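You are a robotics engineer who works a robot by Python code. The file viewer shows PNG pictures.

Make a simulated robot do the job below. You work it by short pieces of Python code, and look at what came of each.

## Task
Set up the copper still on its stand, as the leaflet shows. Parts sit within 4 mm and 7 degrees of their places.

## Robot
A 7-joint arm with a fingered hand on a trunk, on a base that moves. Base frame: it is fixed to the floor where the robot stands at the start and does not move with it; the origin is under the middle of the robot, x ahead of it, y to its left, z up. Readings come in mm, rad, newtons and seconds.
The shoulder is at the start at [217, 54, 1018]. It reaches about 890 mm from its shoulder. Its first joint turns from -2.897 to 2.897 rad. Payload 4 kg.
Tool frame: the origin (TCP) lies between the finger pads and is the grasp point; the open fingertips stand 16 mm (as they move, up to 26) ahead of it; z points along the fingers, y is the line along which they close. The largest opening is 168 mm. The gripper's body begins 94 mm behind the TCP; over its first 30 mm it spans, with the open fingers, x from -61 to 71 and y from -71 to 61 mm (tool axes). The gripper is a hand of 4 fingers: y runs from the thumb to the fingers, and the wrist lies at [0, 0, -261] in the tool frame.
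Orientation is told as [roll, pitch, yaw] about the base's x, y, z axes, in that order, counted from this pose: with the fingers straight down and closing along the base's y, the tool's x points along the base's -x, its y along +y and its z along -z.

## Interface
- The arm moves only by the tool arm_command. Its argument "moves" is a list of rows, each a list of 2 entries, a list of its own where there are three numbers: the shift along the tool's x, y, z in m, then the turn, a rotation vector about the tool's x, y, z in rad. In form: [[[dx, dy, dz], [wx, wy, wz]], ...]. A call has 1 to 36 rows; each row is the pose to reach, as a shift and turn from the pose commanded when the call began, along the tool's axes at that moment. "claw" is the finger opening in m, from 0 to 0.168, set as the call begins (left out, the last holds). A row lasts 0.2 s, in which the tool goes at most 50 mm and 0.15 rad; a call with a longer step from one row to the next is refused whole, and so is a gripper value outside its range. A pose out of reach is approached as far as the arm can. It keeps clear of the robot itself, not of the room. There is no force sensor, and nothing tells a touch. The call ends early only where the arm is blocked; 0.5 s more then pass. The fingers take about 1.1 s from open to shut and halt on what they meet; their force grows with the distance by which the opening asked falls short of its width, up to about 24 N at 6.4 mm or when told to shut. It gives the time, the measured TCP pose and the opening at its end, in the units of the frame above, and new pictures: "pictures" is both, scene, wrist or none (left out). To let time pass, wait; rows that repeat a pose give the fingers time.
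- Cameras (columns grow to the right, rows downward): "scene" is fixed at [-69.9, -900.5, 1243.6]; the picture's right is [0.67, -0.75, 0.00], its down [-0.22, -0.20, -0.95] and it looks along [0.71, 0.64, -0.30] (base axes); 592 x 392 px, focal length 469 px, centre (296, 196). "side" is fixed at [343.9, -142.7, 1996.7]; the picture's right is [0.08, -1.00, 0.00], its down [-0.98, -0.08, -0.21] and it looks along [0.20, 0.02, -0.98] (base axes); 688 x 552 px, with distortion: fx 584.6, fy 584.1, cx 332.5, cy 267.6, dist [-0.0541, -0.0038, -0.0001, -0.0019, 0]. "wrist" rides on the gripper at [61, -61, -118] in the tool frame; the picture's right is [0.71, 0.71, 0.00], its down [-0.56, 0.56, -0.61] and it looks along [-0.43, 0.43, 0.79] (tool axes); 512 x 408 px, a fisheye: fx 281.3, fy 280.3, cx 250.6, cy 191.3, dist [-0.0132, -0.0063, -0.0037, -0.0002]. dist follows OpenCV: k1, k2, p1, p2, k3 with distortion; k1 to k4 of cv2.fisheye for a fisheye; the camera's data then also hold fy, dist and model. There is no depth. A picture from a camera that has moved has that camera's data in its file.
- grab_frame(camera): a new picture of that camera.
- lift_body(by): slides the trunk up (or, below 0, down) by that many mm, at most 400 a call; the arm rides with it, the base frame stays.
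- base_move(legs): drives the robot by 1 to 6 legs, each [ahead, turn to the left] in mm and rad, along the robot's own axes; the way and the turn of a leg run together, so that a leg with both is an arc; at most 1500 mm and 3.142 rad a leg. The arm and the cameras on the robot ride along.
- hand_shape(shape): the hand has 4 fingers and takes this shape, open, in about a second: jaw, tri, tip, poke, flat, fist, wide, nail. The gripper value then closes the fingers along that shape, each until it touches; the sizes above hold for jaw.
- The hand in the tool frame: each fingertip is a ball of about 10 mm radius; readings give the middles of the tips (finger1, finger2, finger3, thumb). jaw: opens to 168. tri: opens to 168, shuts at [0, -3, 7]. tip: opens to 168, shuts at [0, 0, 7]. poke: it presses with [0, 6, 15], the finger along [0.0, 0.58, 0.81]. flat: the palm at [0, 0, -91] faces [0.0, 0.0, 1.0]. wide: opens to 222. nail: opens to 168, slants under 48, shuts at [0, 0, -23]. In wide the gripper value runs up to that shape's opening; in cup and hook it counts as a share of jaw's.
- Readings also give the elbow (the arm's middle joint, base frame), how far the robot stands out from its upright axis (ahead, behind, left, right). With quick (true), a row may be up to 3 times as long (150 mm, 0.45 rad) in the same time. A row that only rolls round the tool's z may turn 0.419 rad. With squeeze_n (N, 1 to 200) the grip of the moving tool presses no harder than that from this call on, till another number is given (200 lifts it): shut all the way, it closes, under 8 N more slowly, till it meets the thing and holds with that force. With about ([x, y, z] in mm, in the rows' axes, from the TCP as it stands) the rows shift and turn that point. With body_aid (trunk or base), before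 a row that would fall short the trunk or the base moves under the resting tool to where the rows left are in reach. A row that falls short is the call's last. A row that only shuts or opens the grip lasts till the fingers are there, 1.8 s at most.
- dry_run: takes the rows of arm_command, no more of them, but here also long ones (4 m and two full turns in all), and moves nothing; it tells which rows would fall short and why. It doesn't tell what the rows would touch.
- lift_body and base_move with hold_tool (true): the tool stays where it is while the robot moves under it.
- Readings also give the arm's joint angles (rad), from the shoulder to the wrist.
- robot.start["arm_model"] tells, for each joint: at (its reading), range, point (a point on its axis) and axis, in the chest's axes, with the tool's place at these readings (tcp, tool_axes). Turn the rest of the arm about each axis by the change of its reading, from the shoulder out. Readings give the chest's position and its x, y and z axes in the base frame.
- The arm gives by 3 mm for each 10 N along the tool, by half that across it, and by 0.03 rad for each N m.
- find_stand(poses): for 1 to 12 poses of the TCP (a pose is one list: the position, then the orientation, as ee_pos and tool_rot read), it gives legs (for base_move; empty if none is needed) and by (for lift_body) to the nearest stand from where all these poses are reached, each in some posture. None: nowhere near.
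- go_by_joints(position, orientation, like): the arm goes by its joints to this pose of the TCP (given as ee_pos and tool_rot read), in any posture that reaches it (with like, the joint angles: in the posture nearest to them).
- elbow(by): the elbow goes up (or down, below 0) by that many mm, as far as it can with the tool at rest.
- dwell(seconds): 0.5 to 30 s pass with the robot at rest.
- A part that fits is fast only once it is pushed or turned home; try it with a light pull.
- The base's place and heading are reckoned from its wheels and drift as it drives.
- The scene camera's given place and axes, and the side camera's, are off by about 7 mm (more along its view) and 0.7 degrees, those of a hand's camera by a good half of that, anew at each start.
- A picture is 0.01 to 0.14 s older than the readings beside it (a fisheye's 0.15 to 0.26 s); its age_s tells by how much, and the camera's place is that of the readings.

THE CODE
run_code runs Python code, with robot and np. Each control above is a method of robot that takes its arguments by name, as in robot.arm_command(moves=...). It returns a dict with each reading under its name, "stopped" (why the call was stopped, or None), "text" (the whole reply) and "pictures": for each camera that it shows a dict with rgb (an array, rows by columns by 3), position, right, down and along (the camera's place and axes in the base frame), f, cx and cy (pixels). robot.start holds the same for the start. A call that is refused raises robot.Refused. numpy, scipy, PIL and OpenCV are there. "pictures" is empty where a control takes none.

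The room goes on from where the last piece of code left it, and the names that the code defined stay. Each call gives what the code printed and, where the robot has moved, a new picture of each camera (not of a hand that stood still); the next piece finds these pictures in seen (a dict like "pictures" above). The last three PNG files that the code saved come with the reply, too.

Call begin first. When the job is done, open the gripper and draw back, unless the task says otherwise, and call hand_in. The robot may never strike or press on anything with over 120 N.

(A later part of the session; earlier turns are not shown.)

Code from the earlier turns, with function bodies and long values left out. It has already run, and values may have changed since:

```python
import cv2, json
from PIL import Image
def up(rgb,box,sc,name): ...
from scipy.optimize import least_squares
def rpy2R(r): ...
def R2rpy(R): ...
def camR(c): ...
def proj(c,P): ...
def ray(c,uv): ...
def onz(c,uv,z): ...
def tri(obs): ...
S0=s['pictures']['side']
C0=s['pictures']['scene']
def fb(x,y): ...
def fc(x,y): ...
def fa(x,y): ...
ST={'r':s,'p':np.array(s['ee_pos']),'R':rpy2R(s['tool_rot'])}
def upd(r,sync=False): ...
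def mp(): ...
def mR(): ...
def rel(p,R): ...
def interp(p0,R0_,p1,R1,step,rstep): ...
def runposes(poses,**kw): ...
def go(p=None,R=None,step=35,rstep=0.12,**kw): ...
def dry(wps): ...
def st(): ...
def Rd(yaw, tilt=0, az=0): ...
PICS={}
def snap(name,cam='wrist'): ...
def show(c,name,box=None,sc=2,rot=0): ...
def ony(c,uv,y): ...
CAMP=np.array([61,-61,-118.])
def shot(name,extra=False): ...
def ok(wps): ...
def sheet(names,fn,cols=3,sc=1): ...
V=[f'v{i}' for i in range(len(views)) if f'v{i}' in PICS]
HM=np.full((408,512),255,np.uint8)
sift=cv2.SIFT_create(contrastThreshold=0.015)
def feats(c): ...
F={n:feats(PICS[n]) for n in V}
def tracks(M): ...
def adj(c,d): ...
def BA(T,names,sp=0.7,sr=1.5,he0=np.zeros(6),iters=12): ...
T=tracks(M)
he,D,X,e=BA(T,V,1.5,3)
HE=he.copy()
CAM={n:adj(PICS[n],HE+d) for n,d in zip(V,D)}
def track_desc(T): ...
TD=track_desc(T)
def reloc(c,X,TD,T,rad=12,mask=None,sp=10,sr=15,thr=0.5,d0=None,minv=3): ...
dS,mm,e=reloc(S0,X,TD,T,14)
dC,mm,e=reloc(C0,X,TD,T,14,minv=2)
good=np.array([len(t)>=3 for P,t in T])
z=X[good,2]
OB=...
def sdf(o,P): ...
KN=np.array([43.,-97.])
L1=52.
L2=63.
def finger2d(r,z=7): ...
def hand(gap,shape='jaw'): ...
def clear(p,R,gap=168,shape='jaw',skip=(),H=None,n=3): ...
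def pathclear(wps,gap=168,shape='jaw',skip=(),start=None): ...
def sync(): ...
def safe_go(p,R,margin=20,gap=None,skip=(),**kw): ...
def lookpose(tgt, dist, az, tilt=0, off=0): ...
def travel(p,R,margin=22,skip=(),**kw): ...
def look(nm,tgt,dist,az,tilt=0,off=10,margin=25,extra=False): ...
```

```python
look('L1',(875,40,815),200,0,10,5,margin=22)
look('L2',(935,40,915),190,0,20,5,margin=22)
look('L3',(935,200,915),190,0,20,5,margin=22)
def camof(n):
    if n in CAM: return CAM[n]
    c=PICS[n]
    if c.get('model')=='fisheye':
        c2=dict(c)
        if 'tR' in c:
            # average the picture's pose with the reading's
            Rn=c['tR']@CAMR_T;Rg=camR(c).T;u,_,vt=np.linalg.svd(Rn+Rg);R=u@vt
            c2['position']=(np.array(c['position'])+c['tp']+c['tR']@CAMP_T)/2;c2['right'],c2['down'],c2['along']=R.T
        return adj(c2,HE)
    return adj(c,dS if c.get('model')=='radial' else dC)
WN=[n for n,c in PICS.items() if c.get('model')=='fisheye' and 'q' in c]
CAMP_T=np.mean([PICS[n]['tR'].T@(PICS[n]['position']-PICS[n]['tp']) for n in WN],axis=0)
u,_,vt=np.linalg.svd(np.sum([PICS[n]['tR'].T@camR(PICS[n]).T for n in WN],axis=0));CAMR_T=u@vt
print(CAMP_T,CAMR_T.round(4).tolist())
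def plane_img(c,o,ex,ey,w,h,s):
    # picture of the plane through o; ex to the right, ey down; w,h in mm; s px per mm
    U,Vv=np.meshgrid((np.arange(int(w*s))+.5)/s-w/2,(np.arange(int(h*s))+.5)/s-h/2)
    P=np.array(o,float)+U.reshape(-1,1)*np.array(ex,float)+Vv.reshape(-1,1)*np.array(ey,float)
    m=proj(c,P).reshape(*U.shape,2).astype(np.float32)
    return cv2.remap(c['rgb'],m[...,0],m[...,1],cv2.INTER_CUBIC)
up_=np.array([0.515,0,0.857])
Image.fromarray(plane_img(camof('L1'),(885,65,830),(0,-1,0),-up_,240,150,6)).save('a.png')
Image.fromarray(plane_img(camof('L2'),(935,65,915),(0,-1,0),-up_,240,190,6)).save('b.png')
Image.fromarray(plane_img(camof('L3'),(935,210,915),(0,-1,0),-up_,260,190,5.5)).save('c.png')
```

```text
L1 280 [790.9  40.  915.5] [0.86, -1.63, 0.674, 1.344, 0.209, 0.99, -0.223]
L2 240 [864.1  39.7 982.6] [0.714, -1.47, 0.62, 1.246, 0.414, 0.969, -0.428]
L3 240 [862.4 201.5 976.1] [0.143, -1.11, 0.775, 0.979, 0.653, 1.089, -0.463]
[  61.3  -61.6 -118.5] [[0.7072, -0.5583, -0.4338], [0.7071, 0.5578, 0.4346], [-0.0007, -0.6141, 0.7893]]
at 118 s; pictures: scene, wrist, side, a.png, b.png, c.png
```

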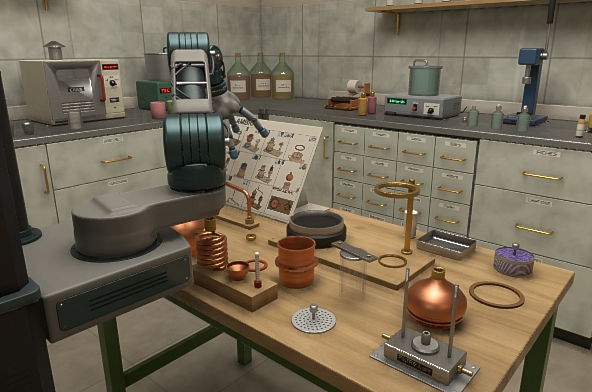

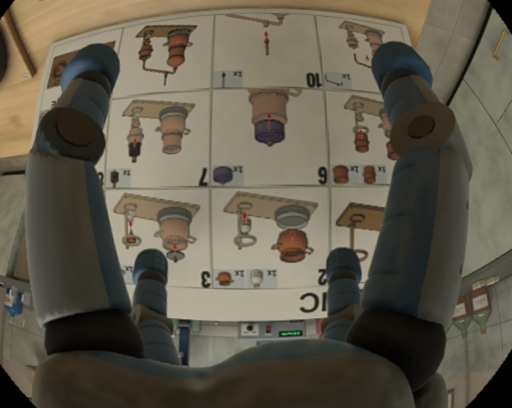

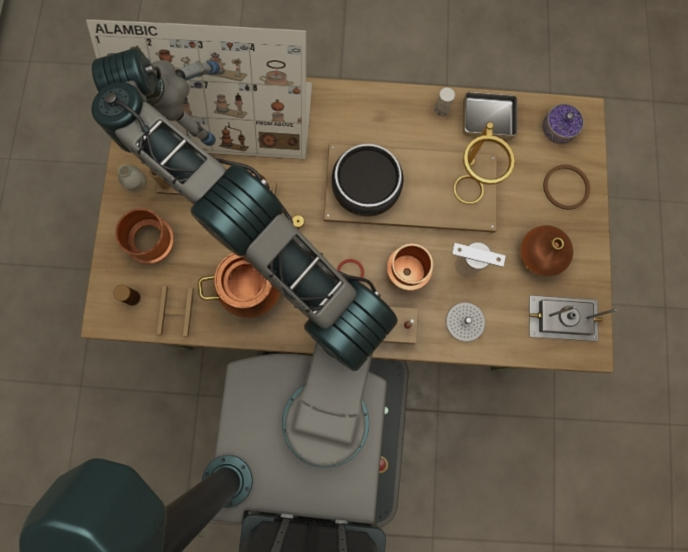

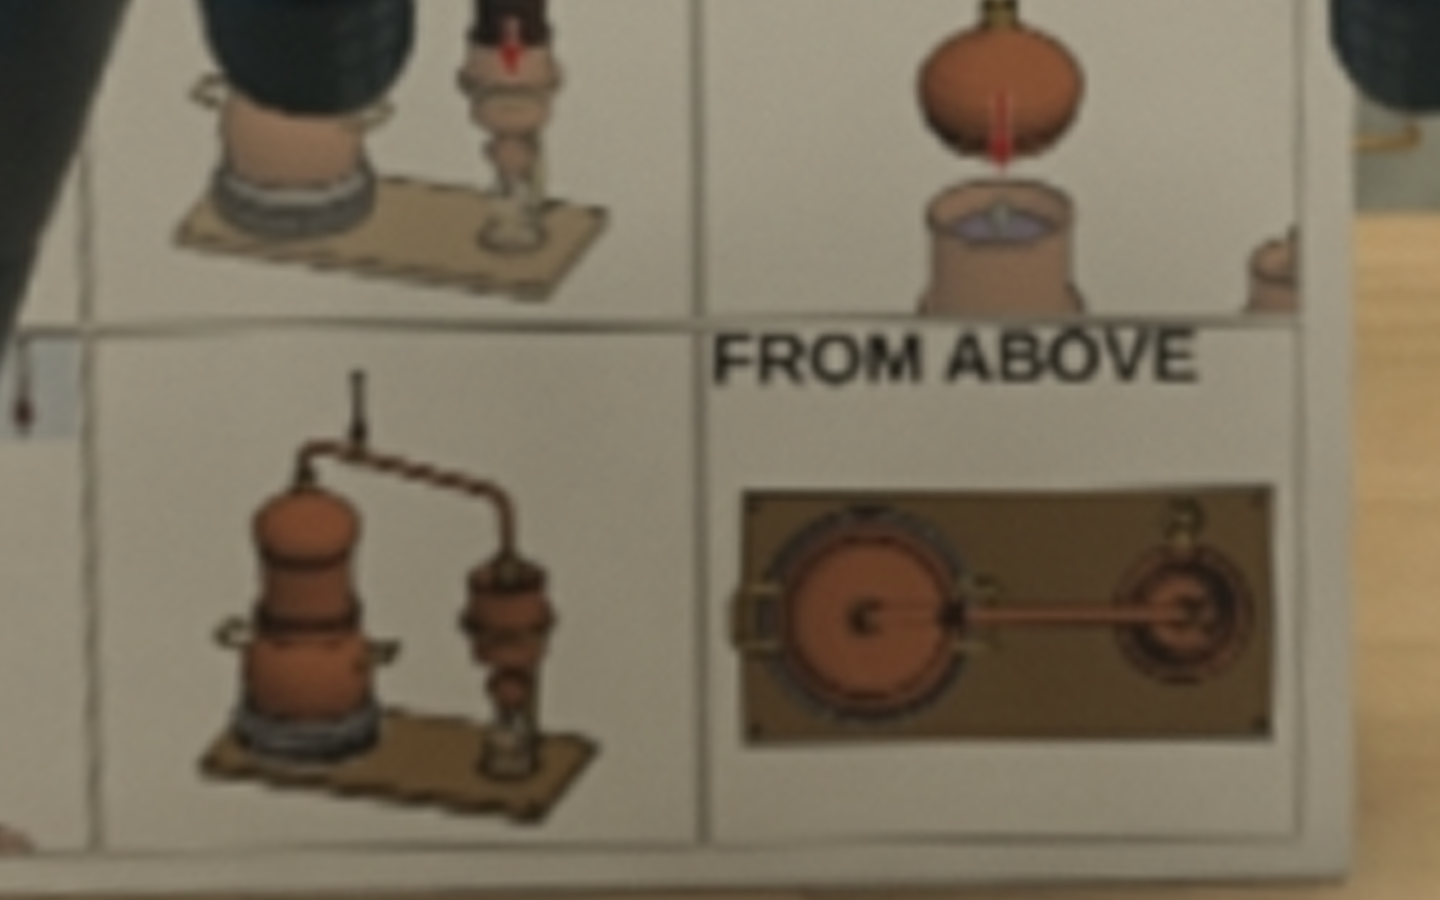

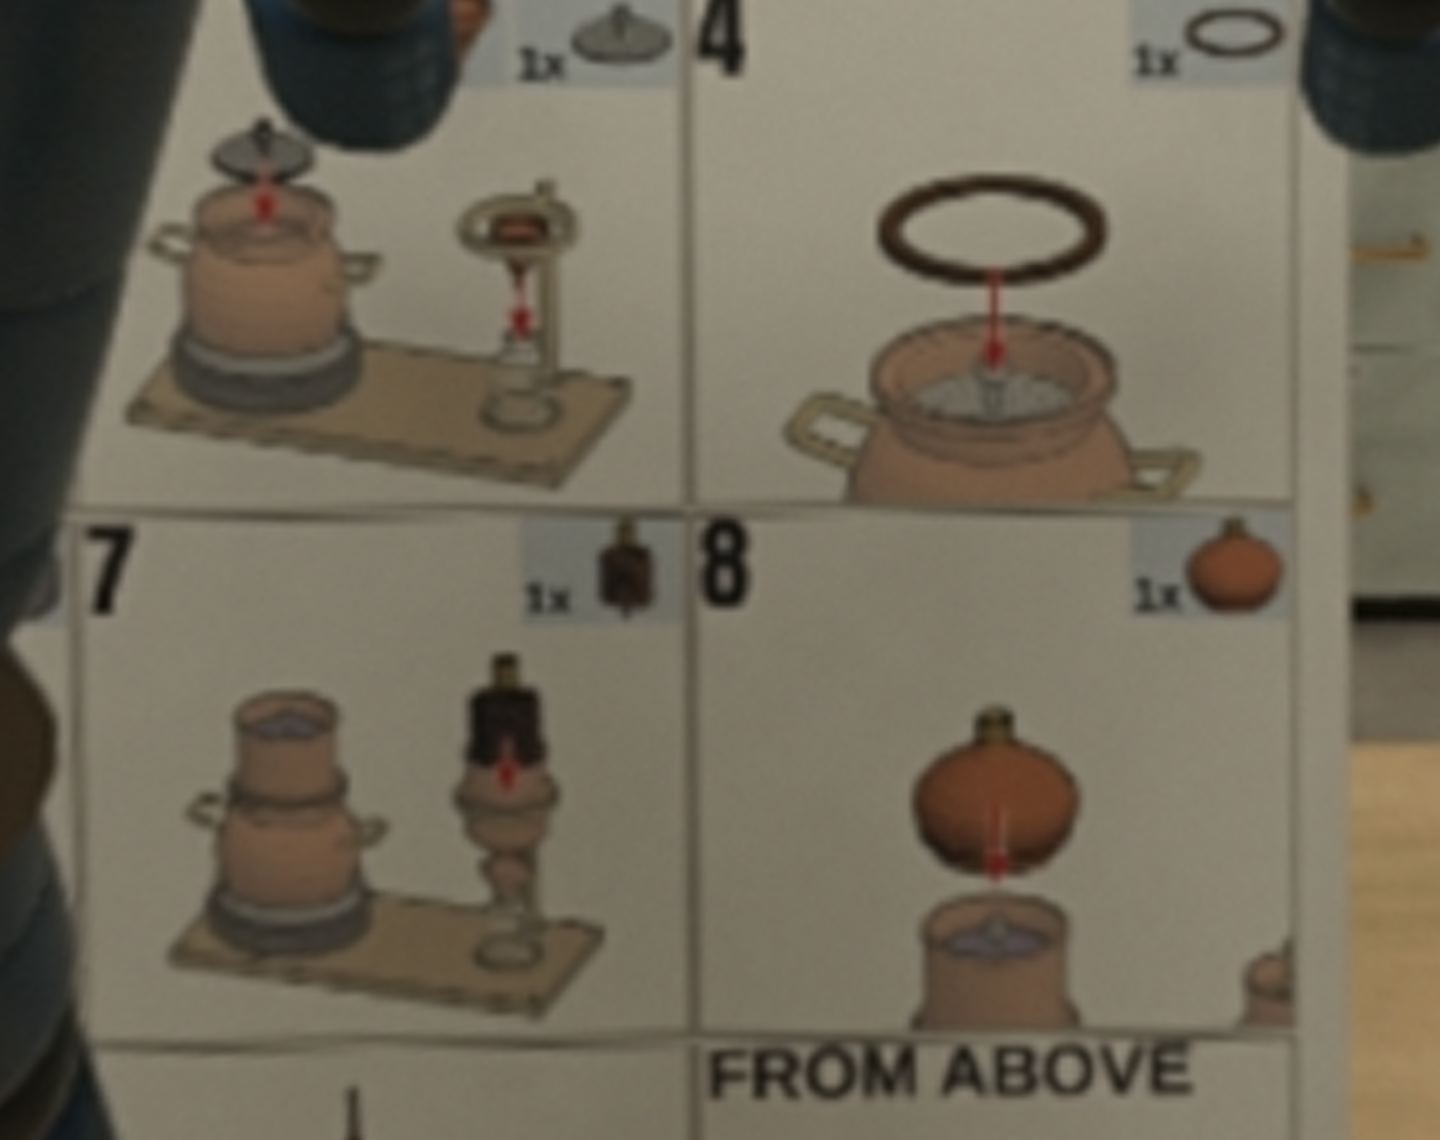

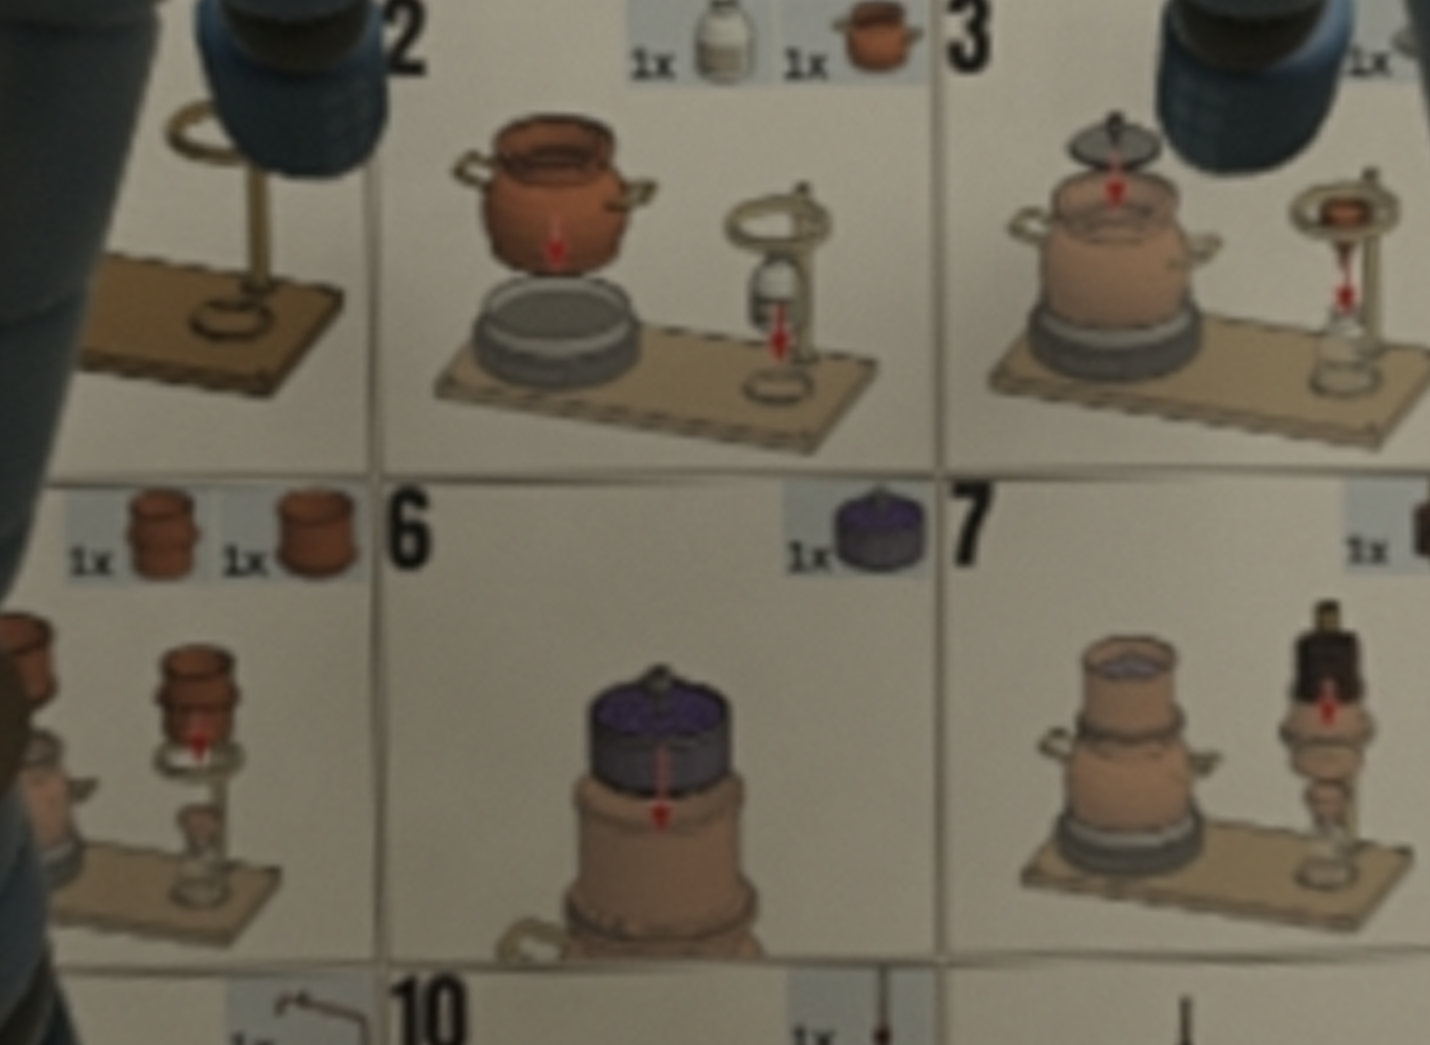

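```python
look('hot1',(800,-184,820),230,-10,-15)
look('hot2',(800,-184,820),260,-80,10)
look('st1',(802,-408,850),280,-40,25)
look('bl1',(491,-170,850),220,-150,5)
look('bl2',(491,-200,830),220,-110,-15)
look('bl3',(491,-250,830),220,-160,15)
look('cd1',(610,-285,820),230,-70,-15)
look('si1',(512,-415,780),220,-100,5)
look('do1',(673,-575,820),240,-60,15)
look('do2',(673,-575,820),220,-90,-15)
look('ga1',(834,-633,762),240,-60,-5)
look('ba1',(977,-617,800),260,-35,25)
sheet([n for n in['hot1','hot2','st1','bl1','bl2','bl3','cd1','si1','do1','do2','ga1','ba1'] if n in PICS],'a.png',3)
```

```text
hot1 230 [ 806.2 -182.9  908.5] [0.887, -0.984, 0.801, 1.164, -0.471, 1.415, -0.08]
hot2 260 [ 789.9 -131.4  923.2] [0.986, -1.511, 0.599, 1.436, 0.398, 1.134, 0.754]
st1 300 [ 716.  -334.7  962.1] [1.538, -1.759, 0.218, 1.967, 0.422, 0.632, -0.197]
bl1 270 [ 534.7 -148.1  965.1] [1.475, -2.068, 0.009, 2.119, -0.01, 1.103, 2.412]
bl2 320 [ 494.7 -181.7 1005.5] [1.695, -1.836, -0.356, 2.356, -0.422, 0.976, 1.625]
bl3 270 [ 558.2 -225.9  936.1] [1.388, -1.721, 0.147, 2.094, 0.024, 1.162, 2.292]
cd1 230 [ 608.8 -286.5  909.1] [1.59, -1.395, 0.321, 1.97, -0.386, 0.958, 0.525]
si1 300 [ 525.1 -348.5  919.9] [1.642, -1.607, -0.058, 2.37, 0.134, 0.836, 0.806]
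do1 280 [ 636.8 -508.2  929.9] [1.564, -1.189, 0.253, 1.965, 0.202, 0.703, -0.291]
do2 220 [ 672.5 -579.3  902.2] [1.197, -0.295, 0.829, 1.161, -0.653, 1.311, 0.48]
ga1 skip would fall short: row 1, 2, 3 (row 1: the arm can't take that pose from this posture; short by 39.0 mm and 0.0 rad; no clear posture reaches the last pose from here; it does with the base 100.0 mm ahead and 0.0 to the left; it does with the tool turned by [-0.07, -0.244, -0.017] rad about the base a
ba1 skip would fall short: row 1 (row 1: the arm can't take that pose from this posture; short by 39.0 mm and 0.0 rad; another posture of the arm reaches the last pose; with body_aid the robot looks for a place from which the rows are in reach)
fingertips at the last pose, as now bent (base frame): [[747.0,
at 154 s; pictures: scene, wrist, side, a.png
```

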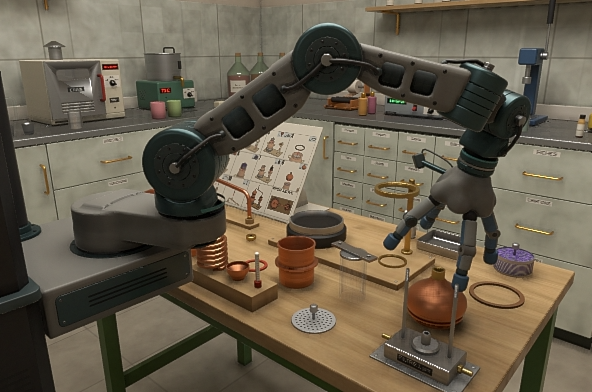

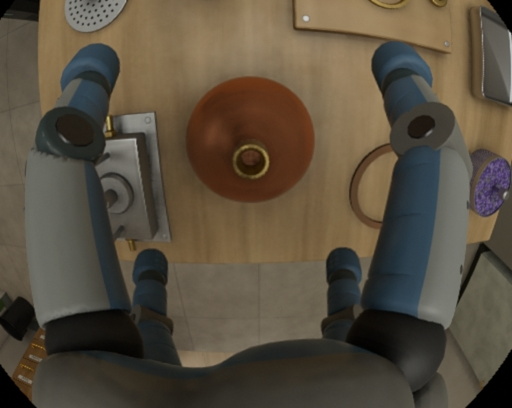

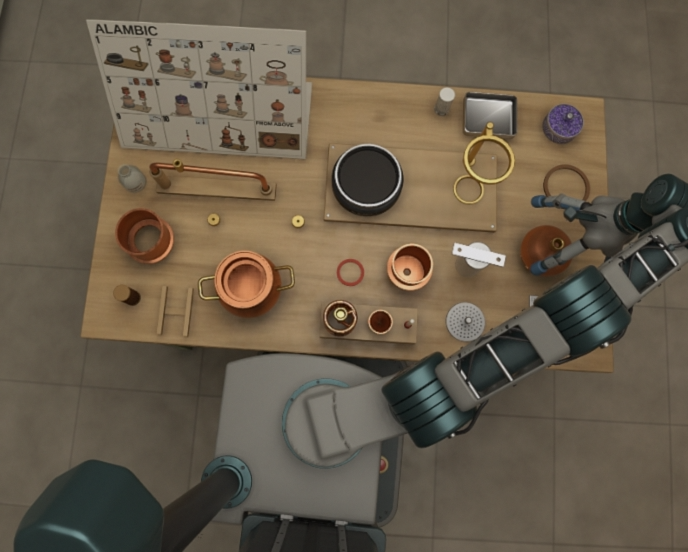

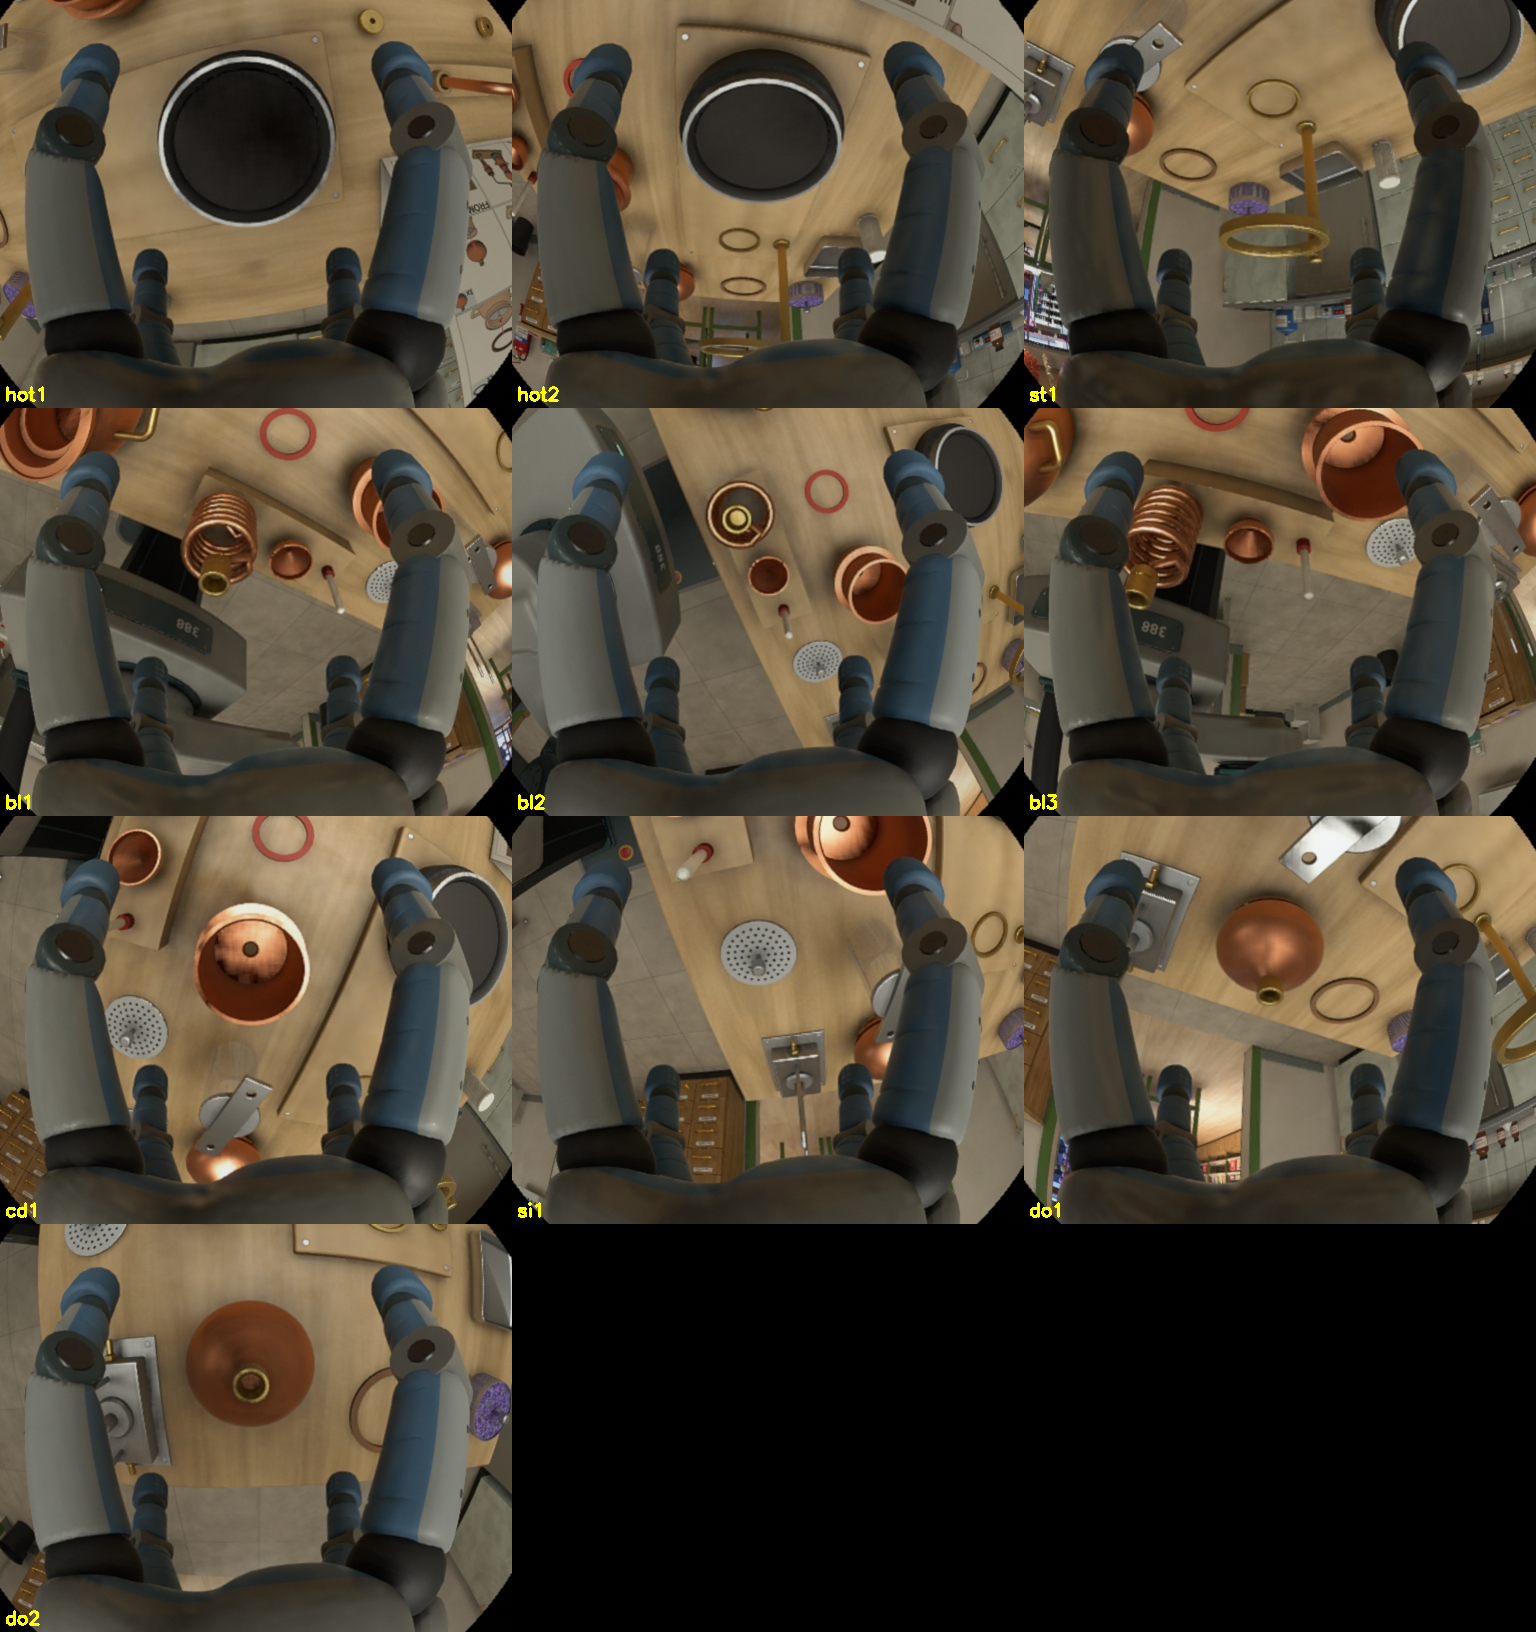

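```python
travel([680,-560,1000],Rd(-100))
look('ga1',(834,-633,762),280,-45,10)
look('ba1',(977,-617,800),300,-35,30,0)
look('x1',(802,-408,880),380,-20,45,0)
look('x2',(880,-100,850),380,10,45,0)
look('x3',(800,-184,850),380,-70,40,0)
V=[n for n,c in PICS.items() if c.get('model')=='fisheye' and 'q' in c]
for n in V:
    if n not in F: F[n]=feats(PICS[n])
CAM={}
C1={n:camof(n) for n in V}
def matchall(V,C1):
    M=[];RY={n:ray(C1[n],F[n][0]) for n in V}
    for i,a in enumerate(V):
        for b in V[i+1:]:
            ca,cb=C1[a],C1[b];ra,rb=RY[a],RY[b]
            t=cb['position']-ca['position'];t=t/np.linalg.norm(t)
            na=np.cross(t,ra);na/=np.linalg.norm(na,axis=1)[:,None]
            E=np.abs(na@rb.T)
            D_=np.sqrt(np.maximum(0,2-2*F[a][1]@F[b][1].T));D_[E>0.018]=9
            o=np.argsort(D_,axis=1)[:,:2];ar=np.arange(len(ra));bk=np.argmin(D_,axis=0)
            for ia in np.where((D_[ar,o[:,0]]<0.40)&(D_[ar,o[:,0]]<0.7*D_[ar,o[:,1]])&(bk[o[:,0]]==ar)&(F[a][2]<12))[0]:
                P,e=tri([(ca,F[a][0][ia]),(cb,F[b][0][o[ia,0]])])
                if max(e)<2.5 and -30<P[2]<1800 and np.linalg.norm(P-ca['position'])>130 and (P-ca['position'])@ra[ia]>0 and (P-cb['position'])@rb[o[ia,0]]>0: M.append((a,ia,b,o[ia,0]))
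    return M
M=matchall(V,C1);print(len(M))
def tracks(M):
    par={}
    def f(x):
        while par.setdefault(x,x)!=x: x=par[x]
        return x
    for a,ia,b,ib in M: par[f((a,ia))]=f((b,ib))
    T={}
    for x in list(par): T.setdefault(f(x),[]).append(x)
    out=[]
    for t in T.values():
        t=list(t)
        while len(t)>=2:
            P,e=tri([(C1[n],F[n][0][i]) for n,i in t])
            if max(e)<3: break
            t.pop(int(np.argmax(e)))
        t=list({n:(n,i) for n,i in t}.values())
        if len(t)>=2 and np.linalg.norm(P)<6000: out.append((P,[(n,F[n][0][i]) for n,i in t]))
    return out
T=tracks(M);print(len(T))
he,D,X,e=BA(T,V,0.8,1.5,HE);print(he.round(2).tolist(),np.median(e),np.mean(e<1),D.std(0))
sheet(['ga1','ba1','x1','x2','x3'],'a.png',3)
```

```text
ga1 330 [ 764.1 -564.9  920.4] [1.525, -1.08, 0.817, 1.077, 0.117, 1.087, -0.569]
ba1 skip no path
x1 skip no path
x2 skip no path
x3 skip no path
7009
1958
[1.7, -4.61, 5.4, 3.92, 7.32, 5.05] 0.1779525604472727 0.8978295394388566 [0.6 0.5 0.6 0.9 0.9 0.8]
Traceback (most recent call last):
  File "code16", line 48, in <module>
    sheet(['ga1','ba1','x1','x2','x3'],'a.png',3)
    ~~~~~^^^^^^^^^^^^^^^^^^^^^^^^^^^^^^^^^^^^^^^^
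  File "code8", line 18, in sheet
    im=PICS[n]['rgb'].copy()
       ~~~~^^^
KeyError: 'ba1'
at 157 s; pictures: scene, wrist, side
```

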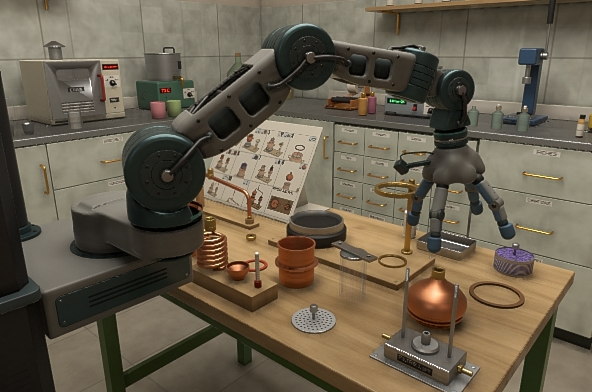

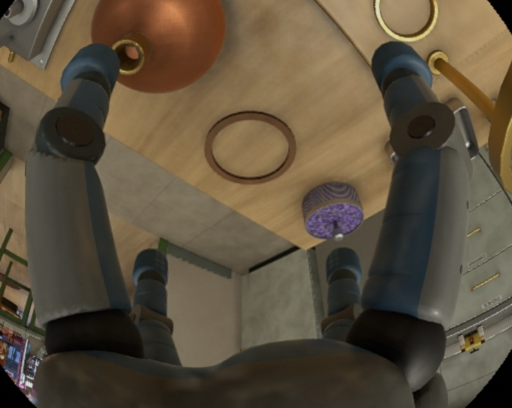

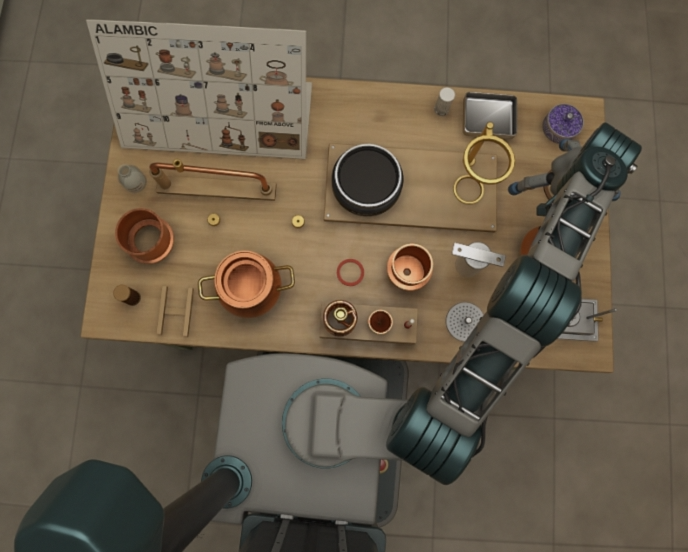

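```python
print(pathclear([([745,-600,960],ST['R']),([745,-600,1020],ST['R'])]))
safe_go([745,-600,960],ST['R'],15);safe_go([745,-600,1020],ST['R'],15)
look('ba1',(977,-617,800),300,-35,30,0)
travel([700,-500,1050],Rd(-70,20,-30))
look('x1',(802,-408,930),300,-30,40,0)
look('x2',(880,-50,930),300,10,45,0)
look('x3',(800,-184,900),300,-70,40,0)
sheet([n for n in ['ba1','x1','x2','x3'] if n in PICS],'a.png',2)
```

```text
(32.4, 'ring', 'f1', [760.0, -572.0, 928.0])
ba1 580 [ 642.6 -387.1  959.8] [2.105, -2.087, 0.206, 2.025, 0.3, 0.44, -0.414]
x1 300 [ 671.3 -330.8  959.2] [1.927, -2.21, 0.171, 2.204, 0.483, 0.206, -0.239]
x2 300 [726.5 -76.7 947. ] [1.325, -2.173, 0.208, 2.29, 0.443, -0.028, -0.274]
x3 510 [679.6 151.1 967.2] [-0.654, -0.606, 0.681, 1.511, 1.48, 1.15, 0.328]
at 171 s; pictures: scene, wrist, side, a.png
```

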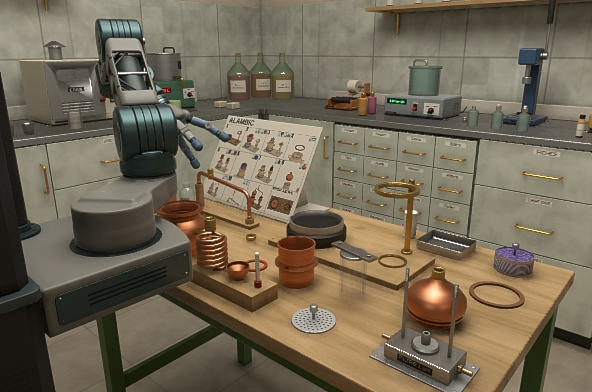

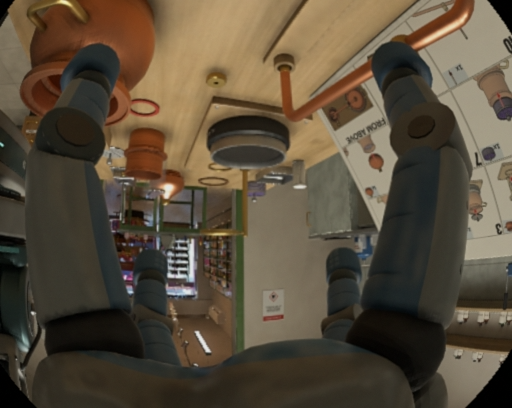

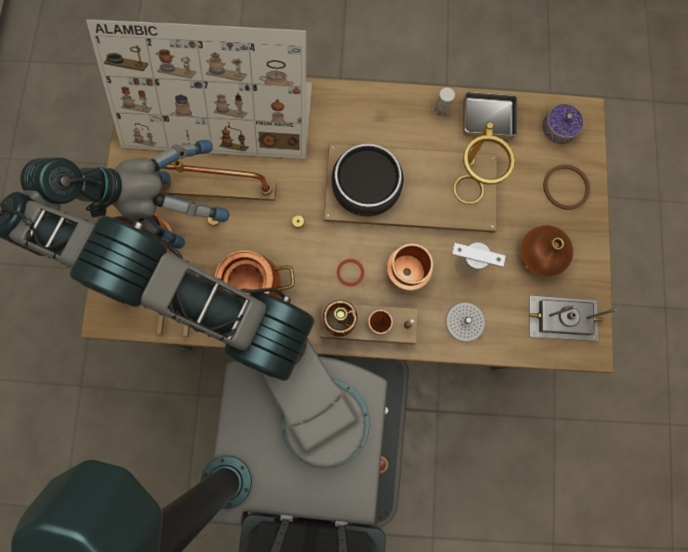

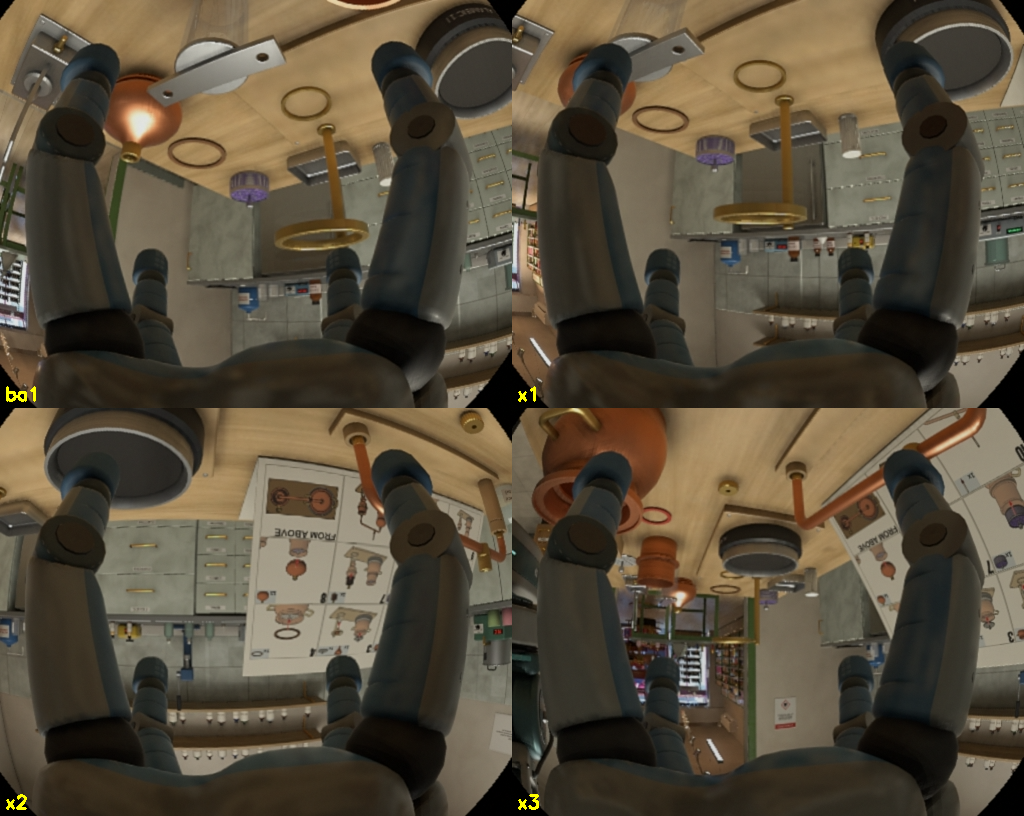

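```python
safe_go([680,140,1060],Rd(-90,20,-50),15);safe_go([680,100,1080],Rd(-45),15)
V=[n for n,c in PICS.items() if c.get('model')=='fisheye' and 'q' in c]
for n in V:
    if n not in F: F[n]=feats(PICS[n])
HE=he.copy();CAM={};C1={n:camof(n) for n in V}
M=matchall(V,C1);T=tracks(M)
he,D,X,e=BA(T,V,0.8,1.3,HE);print(he.round(2).tolist(),np.median(e),np.mean(e<1),D.std(0))
HE=he.copy();CAM={n:adj(PICS[n],HE+d) for n,d in zip(V,D)}
TD=track_desc(T)
dS,mm,e=reloc(S0,X,TD,T,6,d0=dS);print(dS,len(mm),np.median(e))
dC,mm,e=reloc(C0,X,TD,T,6,minv=2,d0=dC);print(dC,len(mm),np.median(e))
PICS['S0']=S0;PICS['C0']=C0
def elev(n,x,y,z0,z1,w,s=5):
    c=camof(n);d=np.array([x,y])-c['position'][:2];d/=np.linalg.norm(d);ex=np.array([d[1],-d[0],0])
    im=plane_img(c,(x,y,(z0+z1)/2),ex,(0,0,-1),w,z1-z0,s).copy()
    return im
def ticks(im,z0,z1,w,s,name=''):
    for z in range(int(np.ceil(z0/10))*10,int(z1)+1,10):
        v=int(round((z1-z)*s-.5));cv2.line(im,(0,v),(14,v),(0,255,255),1);cv2.line(im,(int(w*s/2)-4,v),(int(w*s/2)+3,v),(0,255,255),1);cv2.putText(im,str(z),(15,v+4),0,0.4,(0,255,255),1)
    for r in range(-int(w/2//10)*10,int(w/2)+1,10):
        u=int(round((w/2+r)*s-.5));cv2.line(im,(u,im.shape[0]-(16 if r==0 else 8)),(u,im.shape[0]),(0,255,255),1)
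    cv2.putText(im,name,(50,14),0,0.5,(255,255,0),1)
    return im
def top(n,x,y,z,w,s=5):
    im=plane_img(camof(n),(x,y,z),(0,-1,0),(-1,0,0),w,w,s).copy()
    m=int(w*s/2)
    for r in range(-int(w/2//10)*10,int(w/2)+1,10):
        u=int(round((w/2+r)*s-.5));cv2.line(im,(u,m-3),(u,m+2),(0,255,255),1);cv2.line(im,(m-3,u),(m+2,u),(0,255,255),1)
    cv2.putText(im,n,(5,14),0,0.5,(255,255,0),1)
    return im
def save(ims,fn,cols=None):
    cols=cols or len(ims);h=max(i.shape[0] for i in ims);w=max(i.shape[1] for i in ims)
    ims=[np.pad(i,((0,h-i.shape[0]),(0,w-i.shape[1]),(0,0))) for i in ims]
    while len(ims)%cols: ims.append(ims[0]*0)
    Image.fromarray(np.vstack([np.hstack(ims[i:i+cols]) for i in range(0,len(ims),cols)])).save(fn)
save([top(n,802,-408,953,120,3) for n in['v2','v4','v5','v14','S0']]+[top(n,802,-408,780,120,3) for n in['v1','v3','v4','v15','S0']]+[top(n,800,-184,828,160,2.25) for n in['v0','v1','hot1','v13','S0']],'a.png',5)
```

```text
[1.67, -4.67, 5.48, 3.89, 7.96, 4.47] 0.18346609031927041 0.8960326172181277 [0.5 0.5 0.7 0.9 0.9 0.9]
[-0.8 -4.  -0.6 -0.1  2.7 -0.4] 213 0.3489216771725762
[-1.3  4.4 -6.8  1.5 -5.   1.7] 87 0.39515184420028865
at 175 s; pictures: scene, wrist, side, a.png
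```

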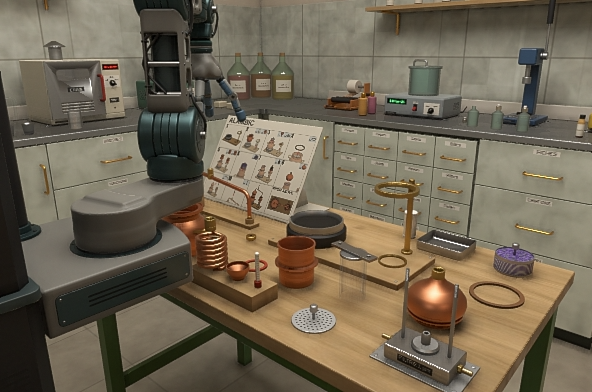

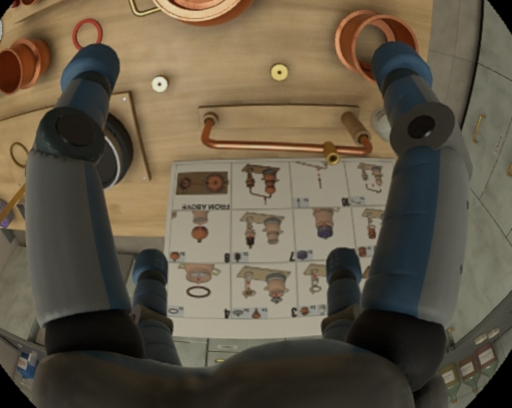

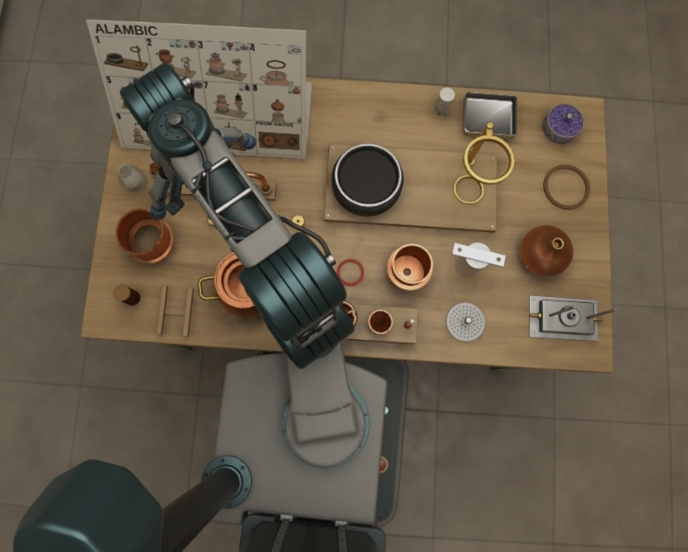

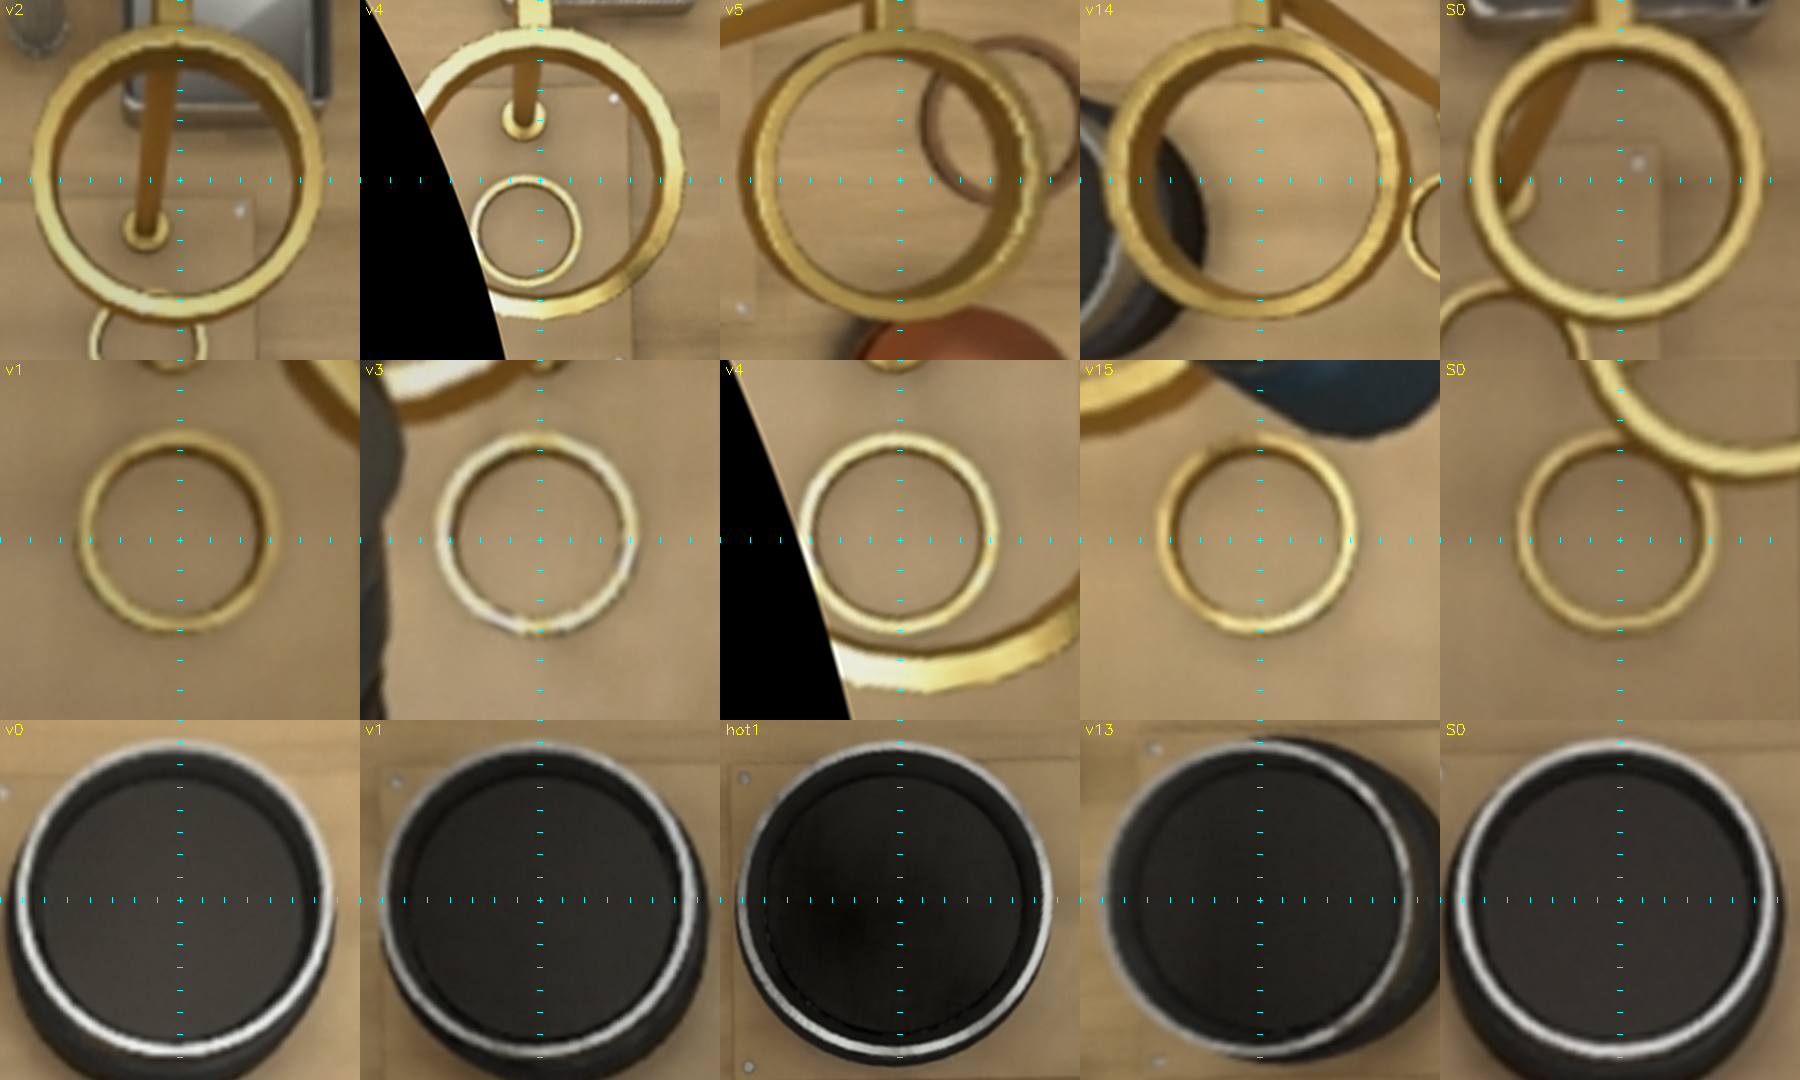

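```python
from scipy.ndimage import map_coordinates, gaussian_filter1d
def circ(x,y,z,r,n=72,a0=0,a1=360):
    a=np.radians(np.linspace(a0,a1,n,endpoint=False));return np.c_[x+r*np.cos(a),y+r*np.sin(a),np.full(n,z)]
def samp(c,uv):
    im=c.setdefault('_f',c['rgb'].astype(np.float32))
    return np.stack([map_coordinates(im[...,k],[uv[...,1],uv[...,0]],order=1,mode='nearest') for k in range(3)],-1)
def valid(c,uv,mask=True):
    h,w=c['rgb'].shape[:2];m=(uv[:,0]>3)&(uv[:,0]<w-4)&(uv[:,1]>3)&(uv[:,1]<h-4)
    if c.get('model')=='fisheye' and mask:
        mk=c.get('mask',HM);iu=np.clip(uv.round().astype(int),0,[w-1,h-1]);m&=mk[iu[:,1],iu[:,0]]>0
    return m
def edges(c,u,nrm,sr,sign=0,ming=4):
    t=np.arange(-sr-1,sr+1.01,0.25);pr=samp(c,u[:,None,:]+t[None,:,None]*nrm[:,None,:])
    g=gaussian_filter1d(pr,2,axis=1,order=1)*4
    G=np.linalg.norm(g,axis=2) if sign==0 else np.maximum(0,sign*g.sum(2)/1.7)
    Gw=G*np.exp(-0.5*(t/(sr*1.0))**2);pk=np.zeros_like(G,bool);pk[:,1:-1]=(G[:,1:-1]>=G[:,:-2])&(G[:,1:-1]>G[:,2:]);Gw[~pk]=0;Gw[:,np.abs(t)>sr]=0
    i=np.clip(Gw.argmax(1),1,len(t)-2);ar=np.arange(len(u));a,b,d=G[ar,i-1],G[ar,i],G[ar,i+1]
    off=t[i]+0.25*np.clip(0.5*(a-d)/np.minimum(a-2*b+d,-1e-6),-1,1)
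    return off,(Gw[ar,i]>0)&(b>ming)
def fitc(names,x,y,z,r,sr=(3,2,1.5),fix='',sign=0,side=None,maxang=70,verbose=True,cams=None):
    p=np.array([x,y,z,r],float);free=[i for i,k in enumerate('xyzr') if k not in fix]
    cams=cams or {n:camof(n) for n in names}
    for s_ in sr:
        obs=[]
        for n,c in cams.items():
            v=c['position']-p[:3]
            if np.degrees(np.arccos(abs(v[2])/np.linalg.norm(v)))>maxang: continue
            P=circ(*p);u=proj(c,P);tn=np.roll(u,-1,0)-np.roll(u,1,0);nr=np.c_[tn[:,1],-tn[:,0]];nr/=np.linalg.norm(nr,axis=1)[:,None]
            if np.sum(nr*(u-u.mean(0)))<0: nr=-nr
            m=valid(c,u)&((P-c['position'])@c['along']>0)
            if side:
                f=(P[:,:2]-p[:2])@v[:2]/p[3]-p[3]
                m&=(f>0) if side=='near' else (f<0)
            if m.sum()<8: continue
            off,okk=edges(c,u,nr,s_,sign);m&=okk
            if m.sum()>=6: obs.append((n,c,m,(u+off[:,None]*nr)[m],nr[m]))
        def res(q):
            pp=p.copy();pp[free]=q;P=circ(*pp)
            return np.concatenate([np.sum((proj(c,P[m])-e)*nr,1) for n,c,m,e,nr in obs])
        o=least_squares(res,p[free],loss='cauchy',f_scale=0.35);p[free]=o.x
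    rr=res(o.x)
    if verbose: print('fit',p,'views',len(obs),'n',len(rr),'med %.2f'%np.median(np.abs(rr)))
    return p
def seenby(x,y,z,maxd=450):
    out=[]
    for n in V:
        c=camof(n);P=np.array([[x,y,z]],float);d=np.linalg.norm(P[0]-c['position'])
        if d<maxd and (P[0]-c['position'])@c['along']>0 and valid(c,proj(c,P))[0]: out.append((d,n))
    return [n for d,n in sorted(out)]
for nm,a in dict(ringO=(804.5,-407.5,953,48),ringI=(804.5,-407.5,953,41),lowO=(804.5,-407.3,780,33.5),lowI=(804.5,-407.3,780,29),hotO=(800.8,-182,828,70),hotI=(800.8,-182,828,66)).items():
    print(nm,end=' ');fitc(seenby(*a[:3]),*a,sr=(2,1.5,1.2))
save([top(n,547,45,874,160,2.25) for n in['pot1','pot2','v10','v11','S0']]+[top(n,635,277,844,120,3) for n in['co2','v9','co1','v11','S0']]+[top(n,610,-285,853,120,3) for n in['cd1','v1','v2','v16','S0']]+[top(n,769,331,833,80,4.5) for n in['fl1','fl2','co2','v9','S0']],'a.png',5)
```

```text
ringO fit [ 803.9 -406.8  954.9   48.1] views 4 n 251 med 0.32
ringI fit [ 804.  -406.9  953.9   42.3] views 4 n 267 med 0.18
lowO fit [ 804.  -407.   781.3   33.1] views 12 n 729 med 0.22
lowI fit [ 803.9 -407.1  781.2   29.2] views 12 n 726 med 0.22
hotO fit [ 801.  -181.8  827.7   70.2] views 16 n 604 med 0.20
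hotI fit [ 800.9 -181.7  827.8   65.9] views 16 n 693 med 0.19
at 175 s; pictures: a.png
```

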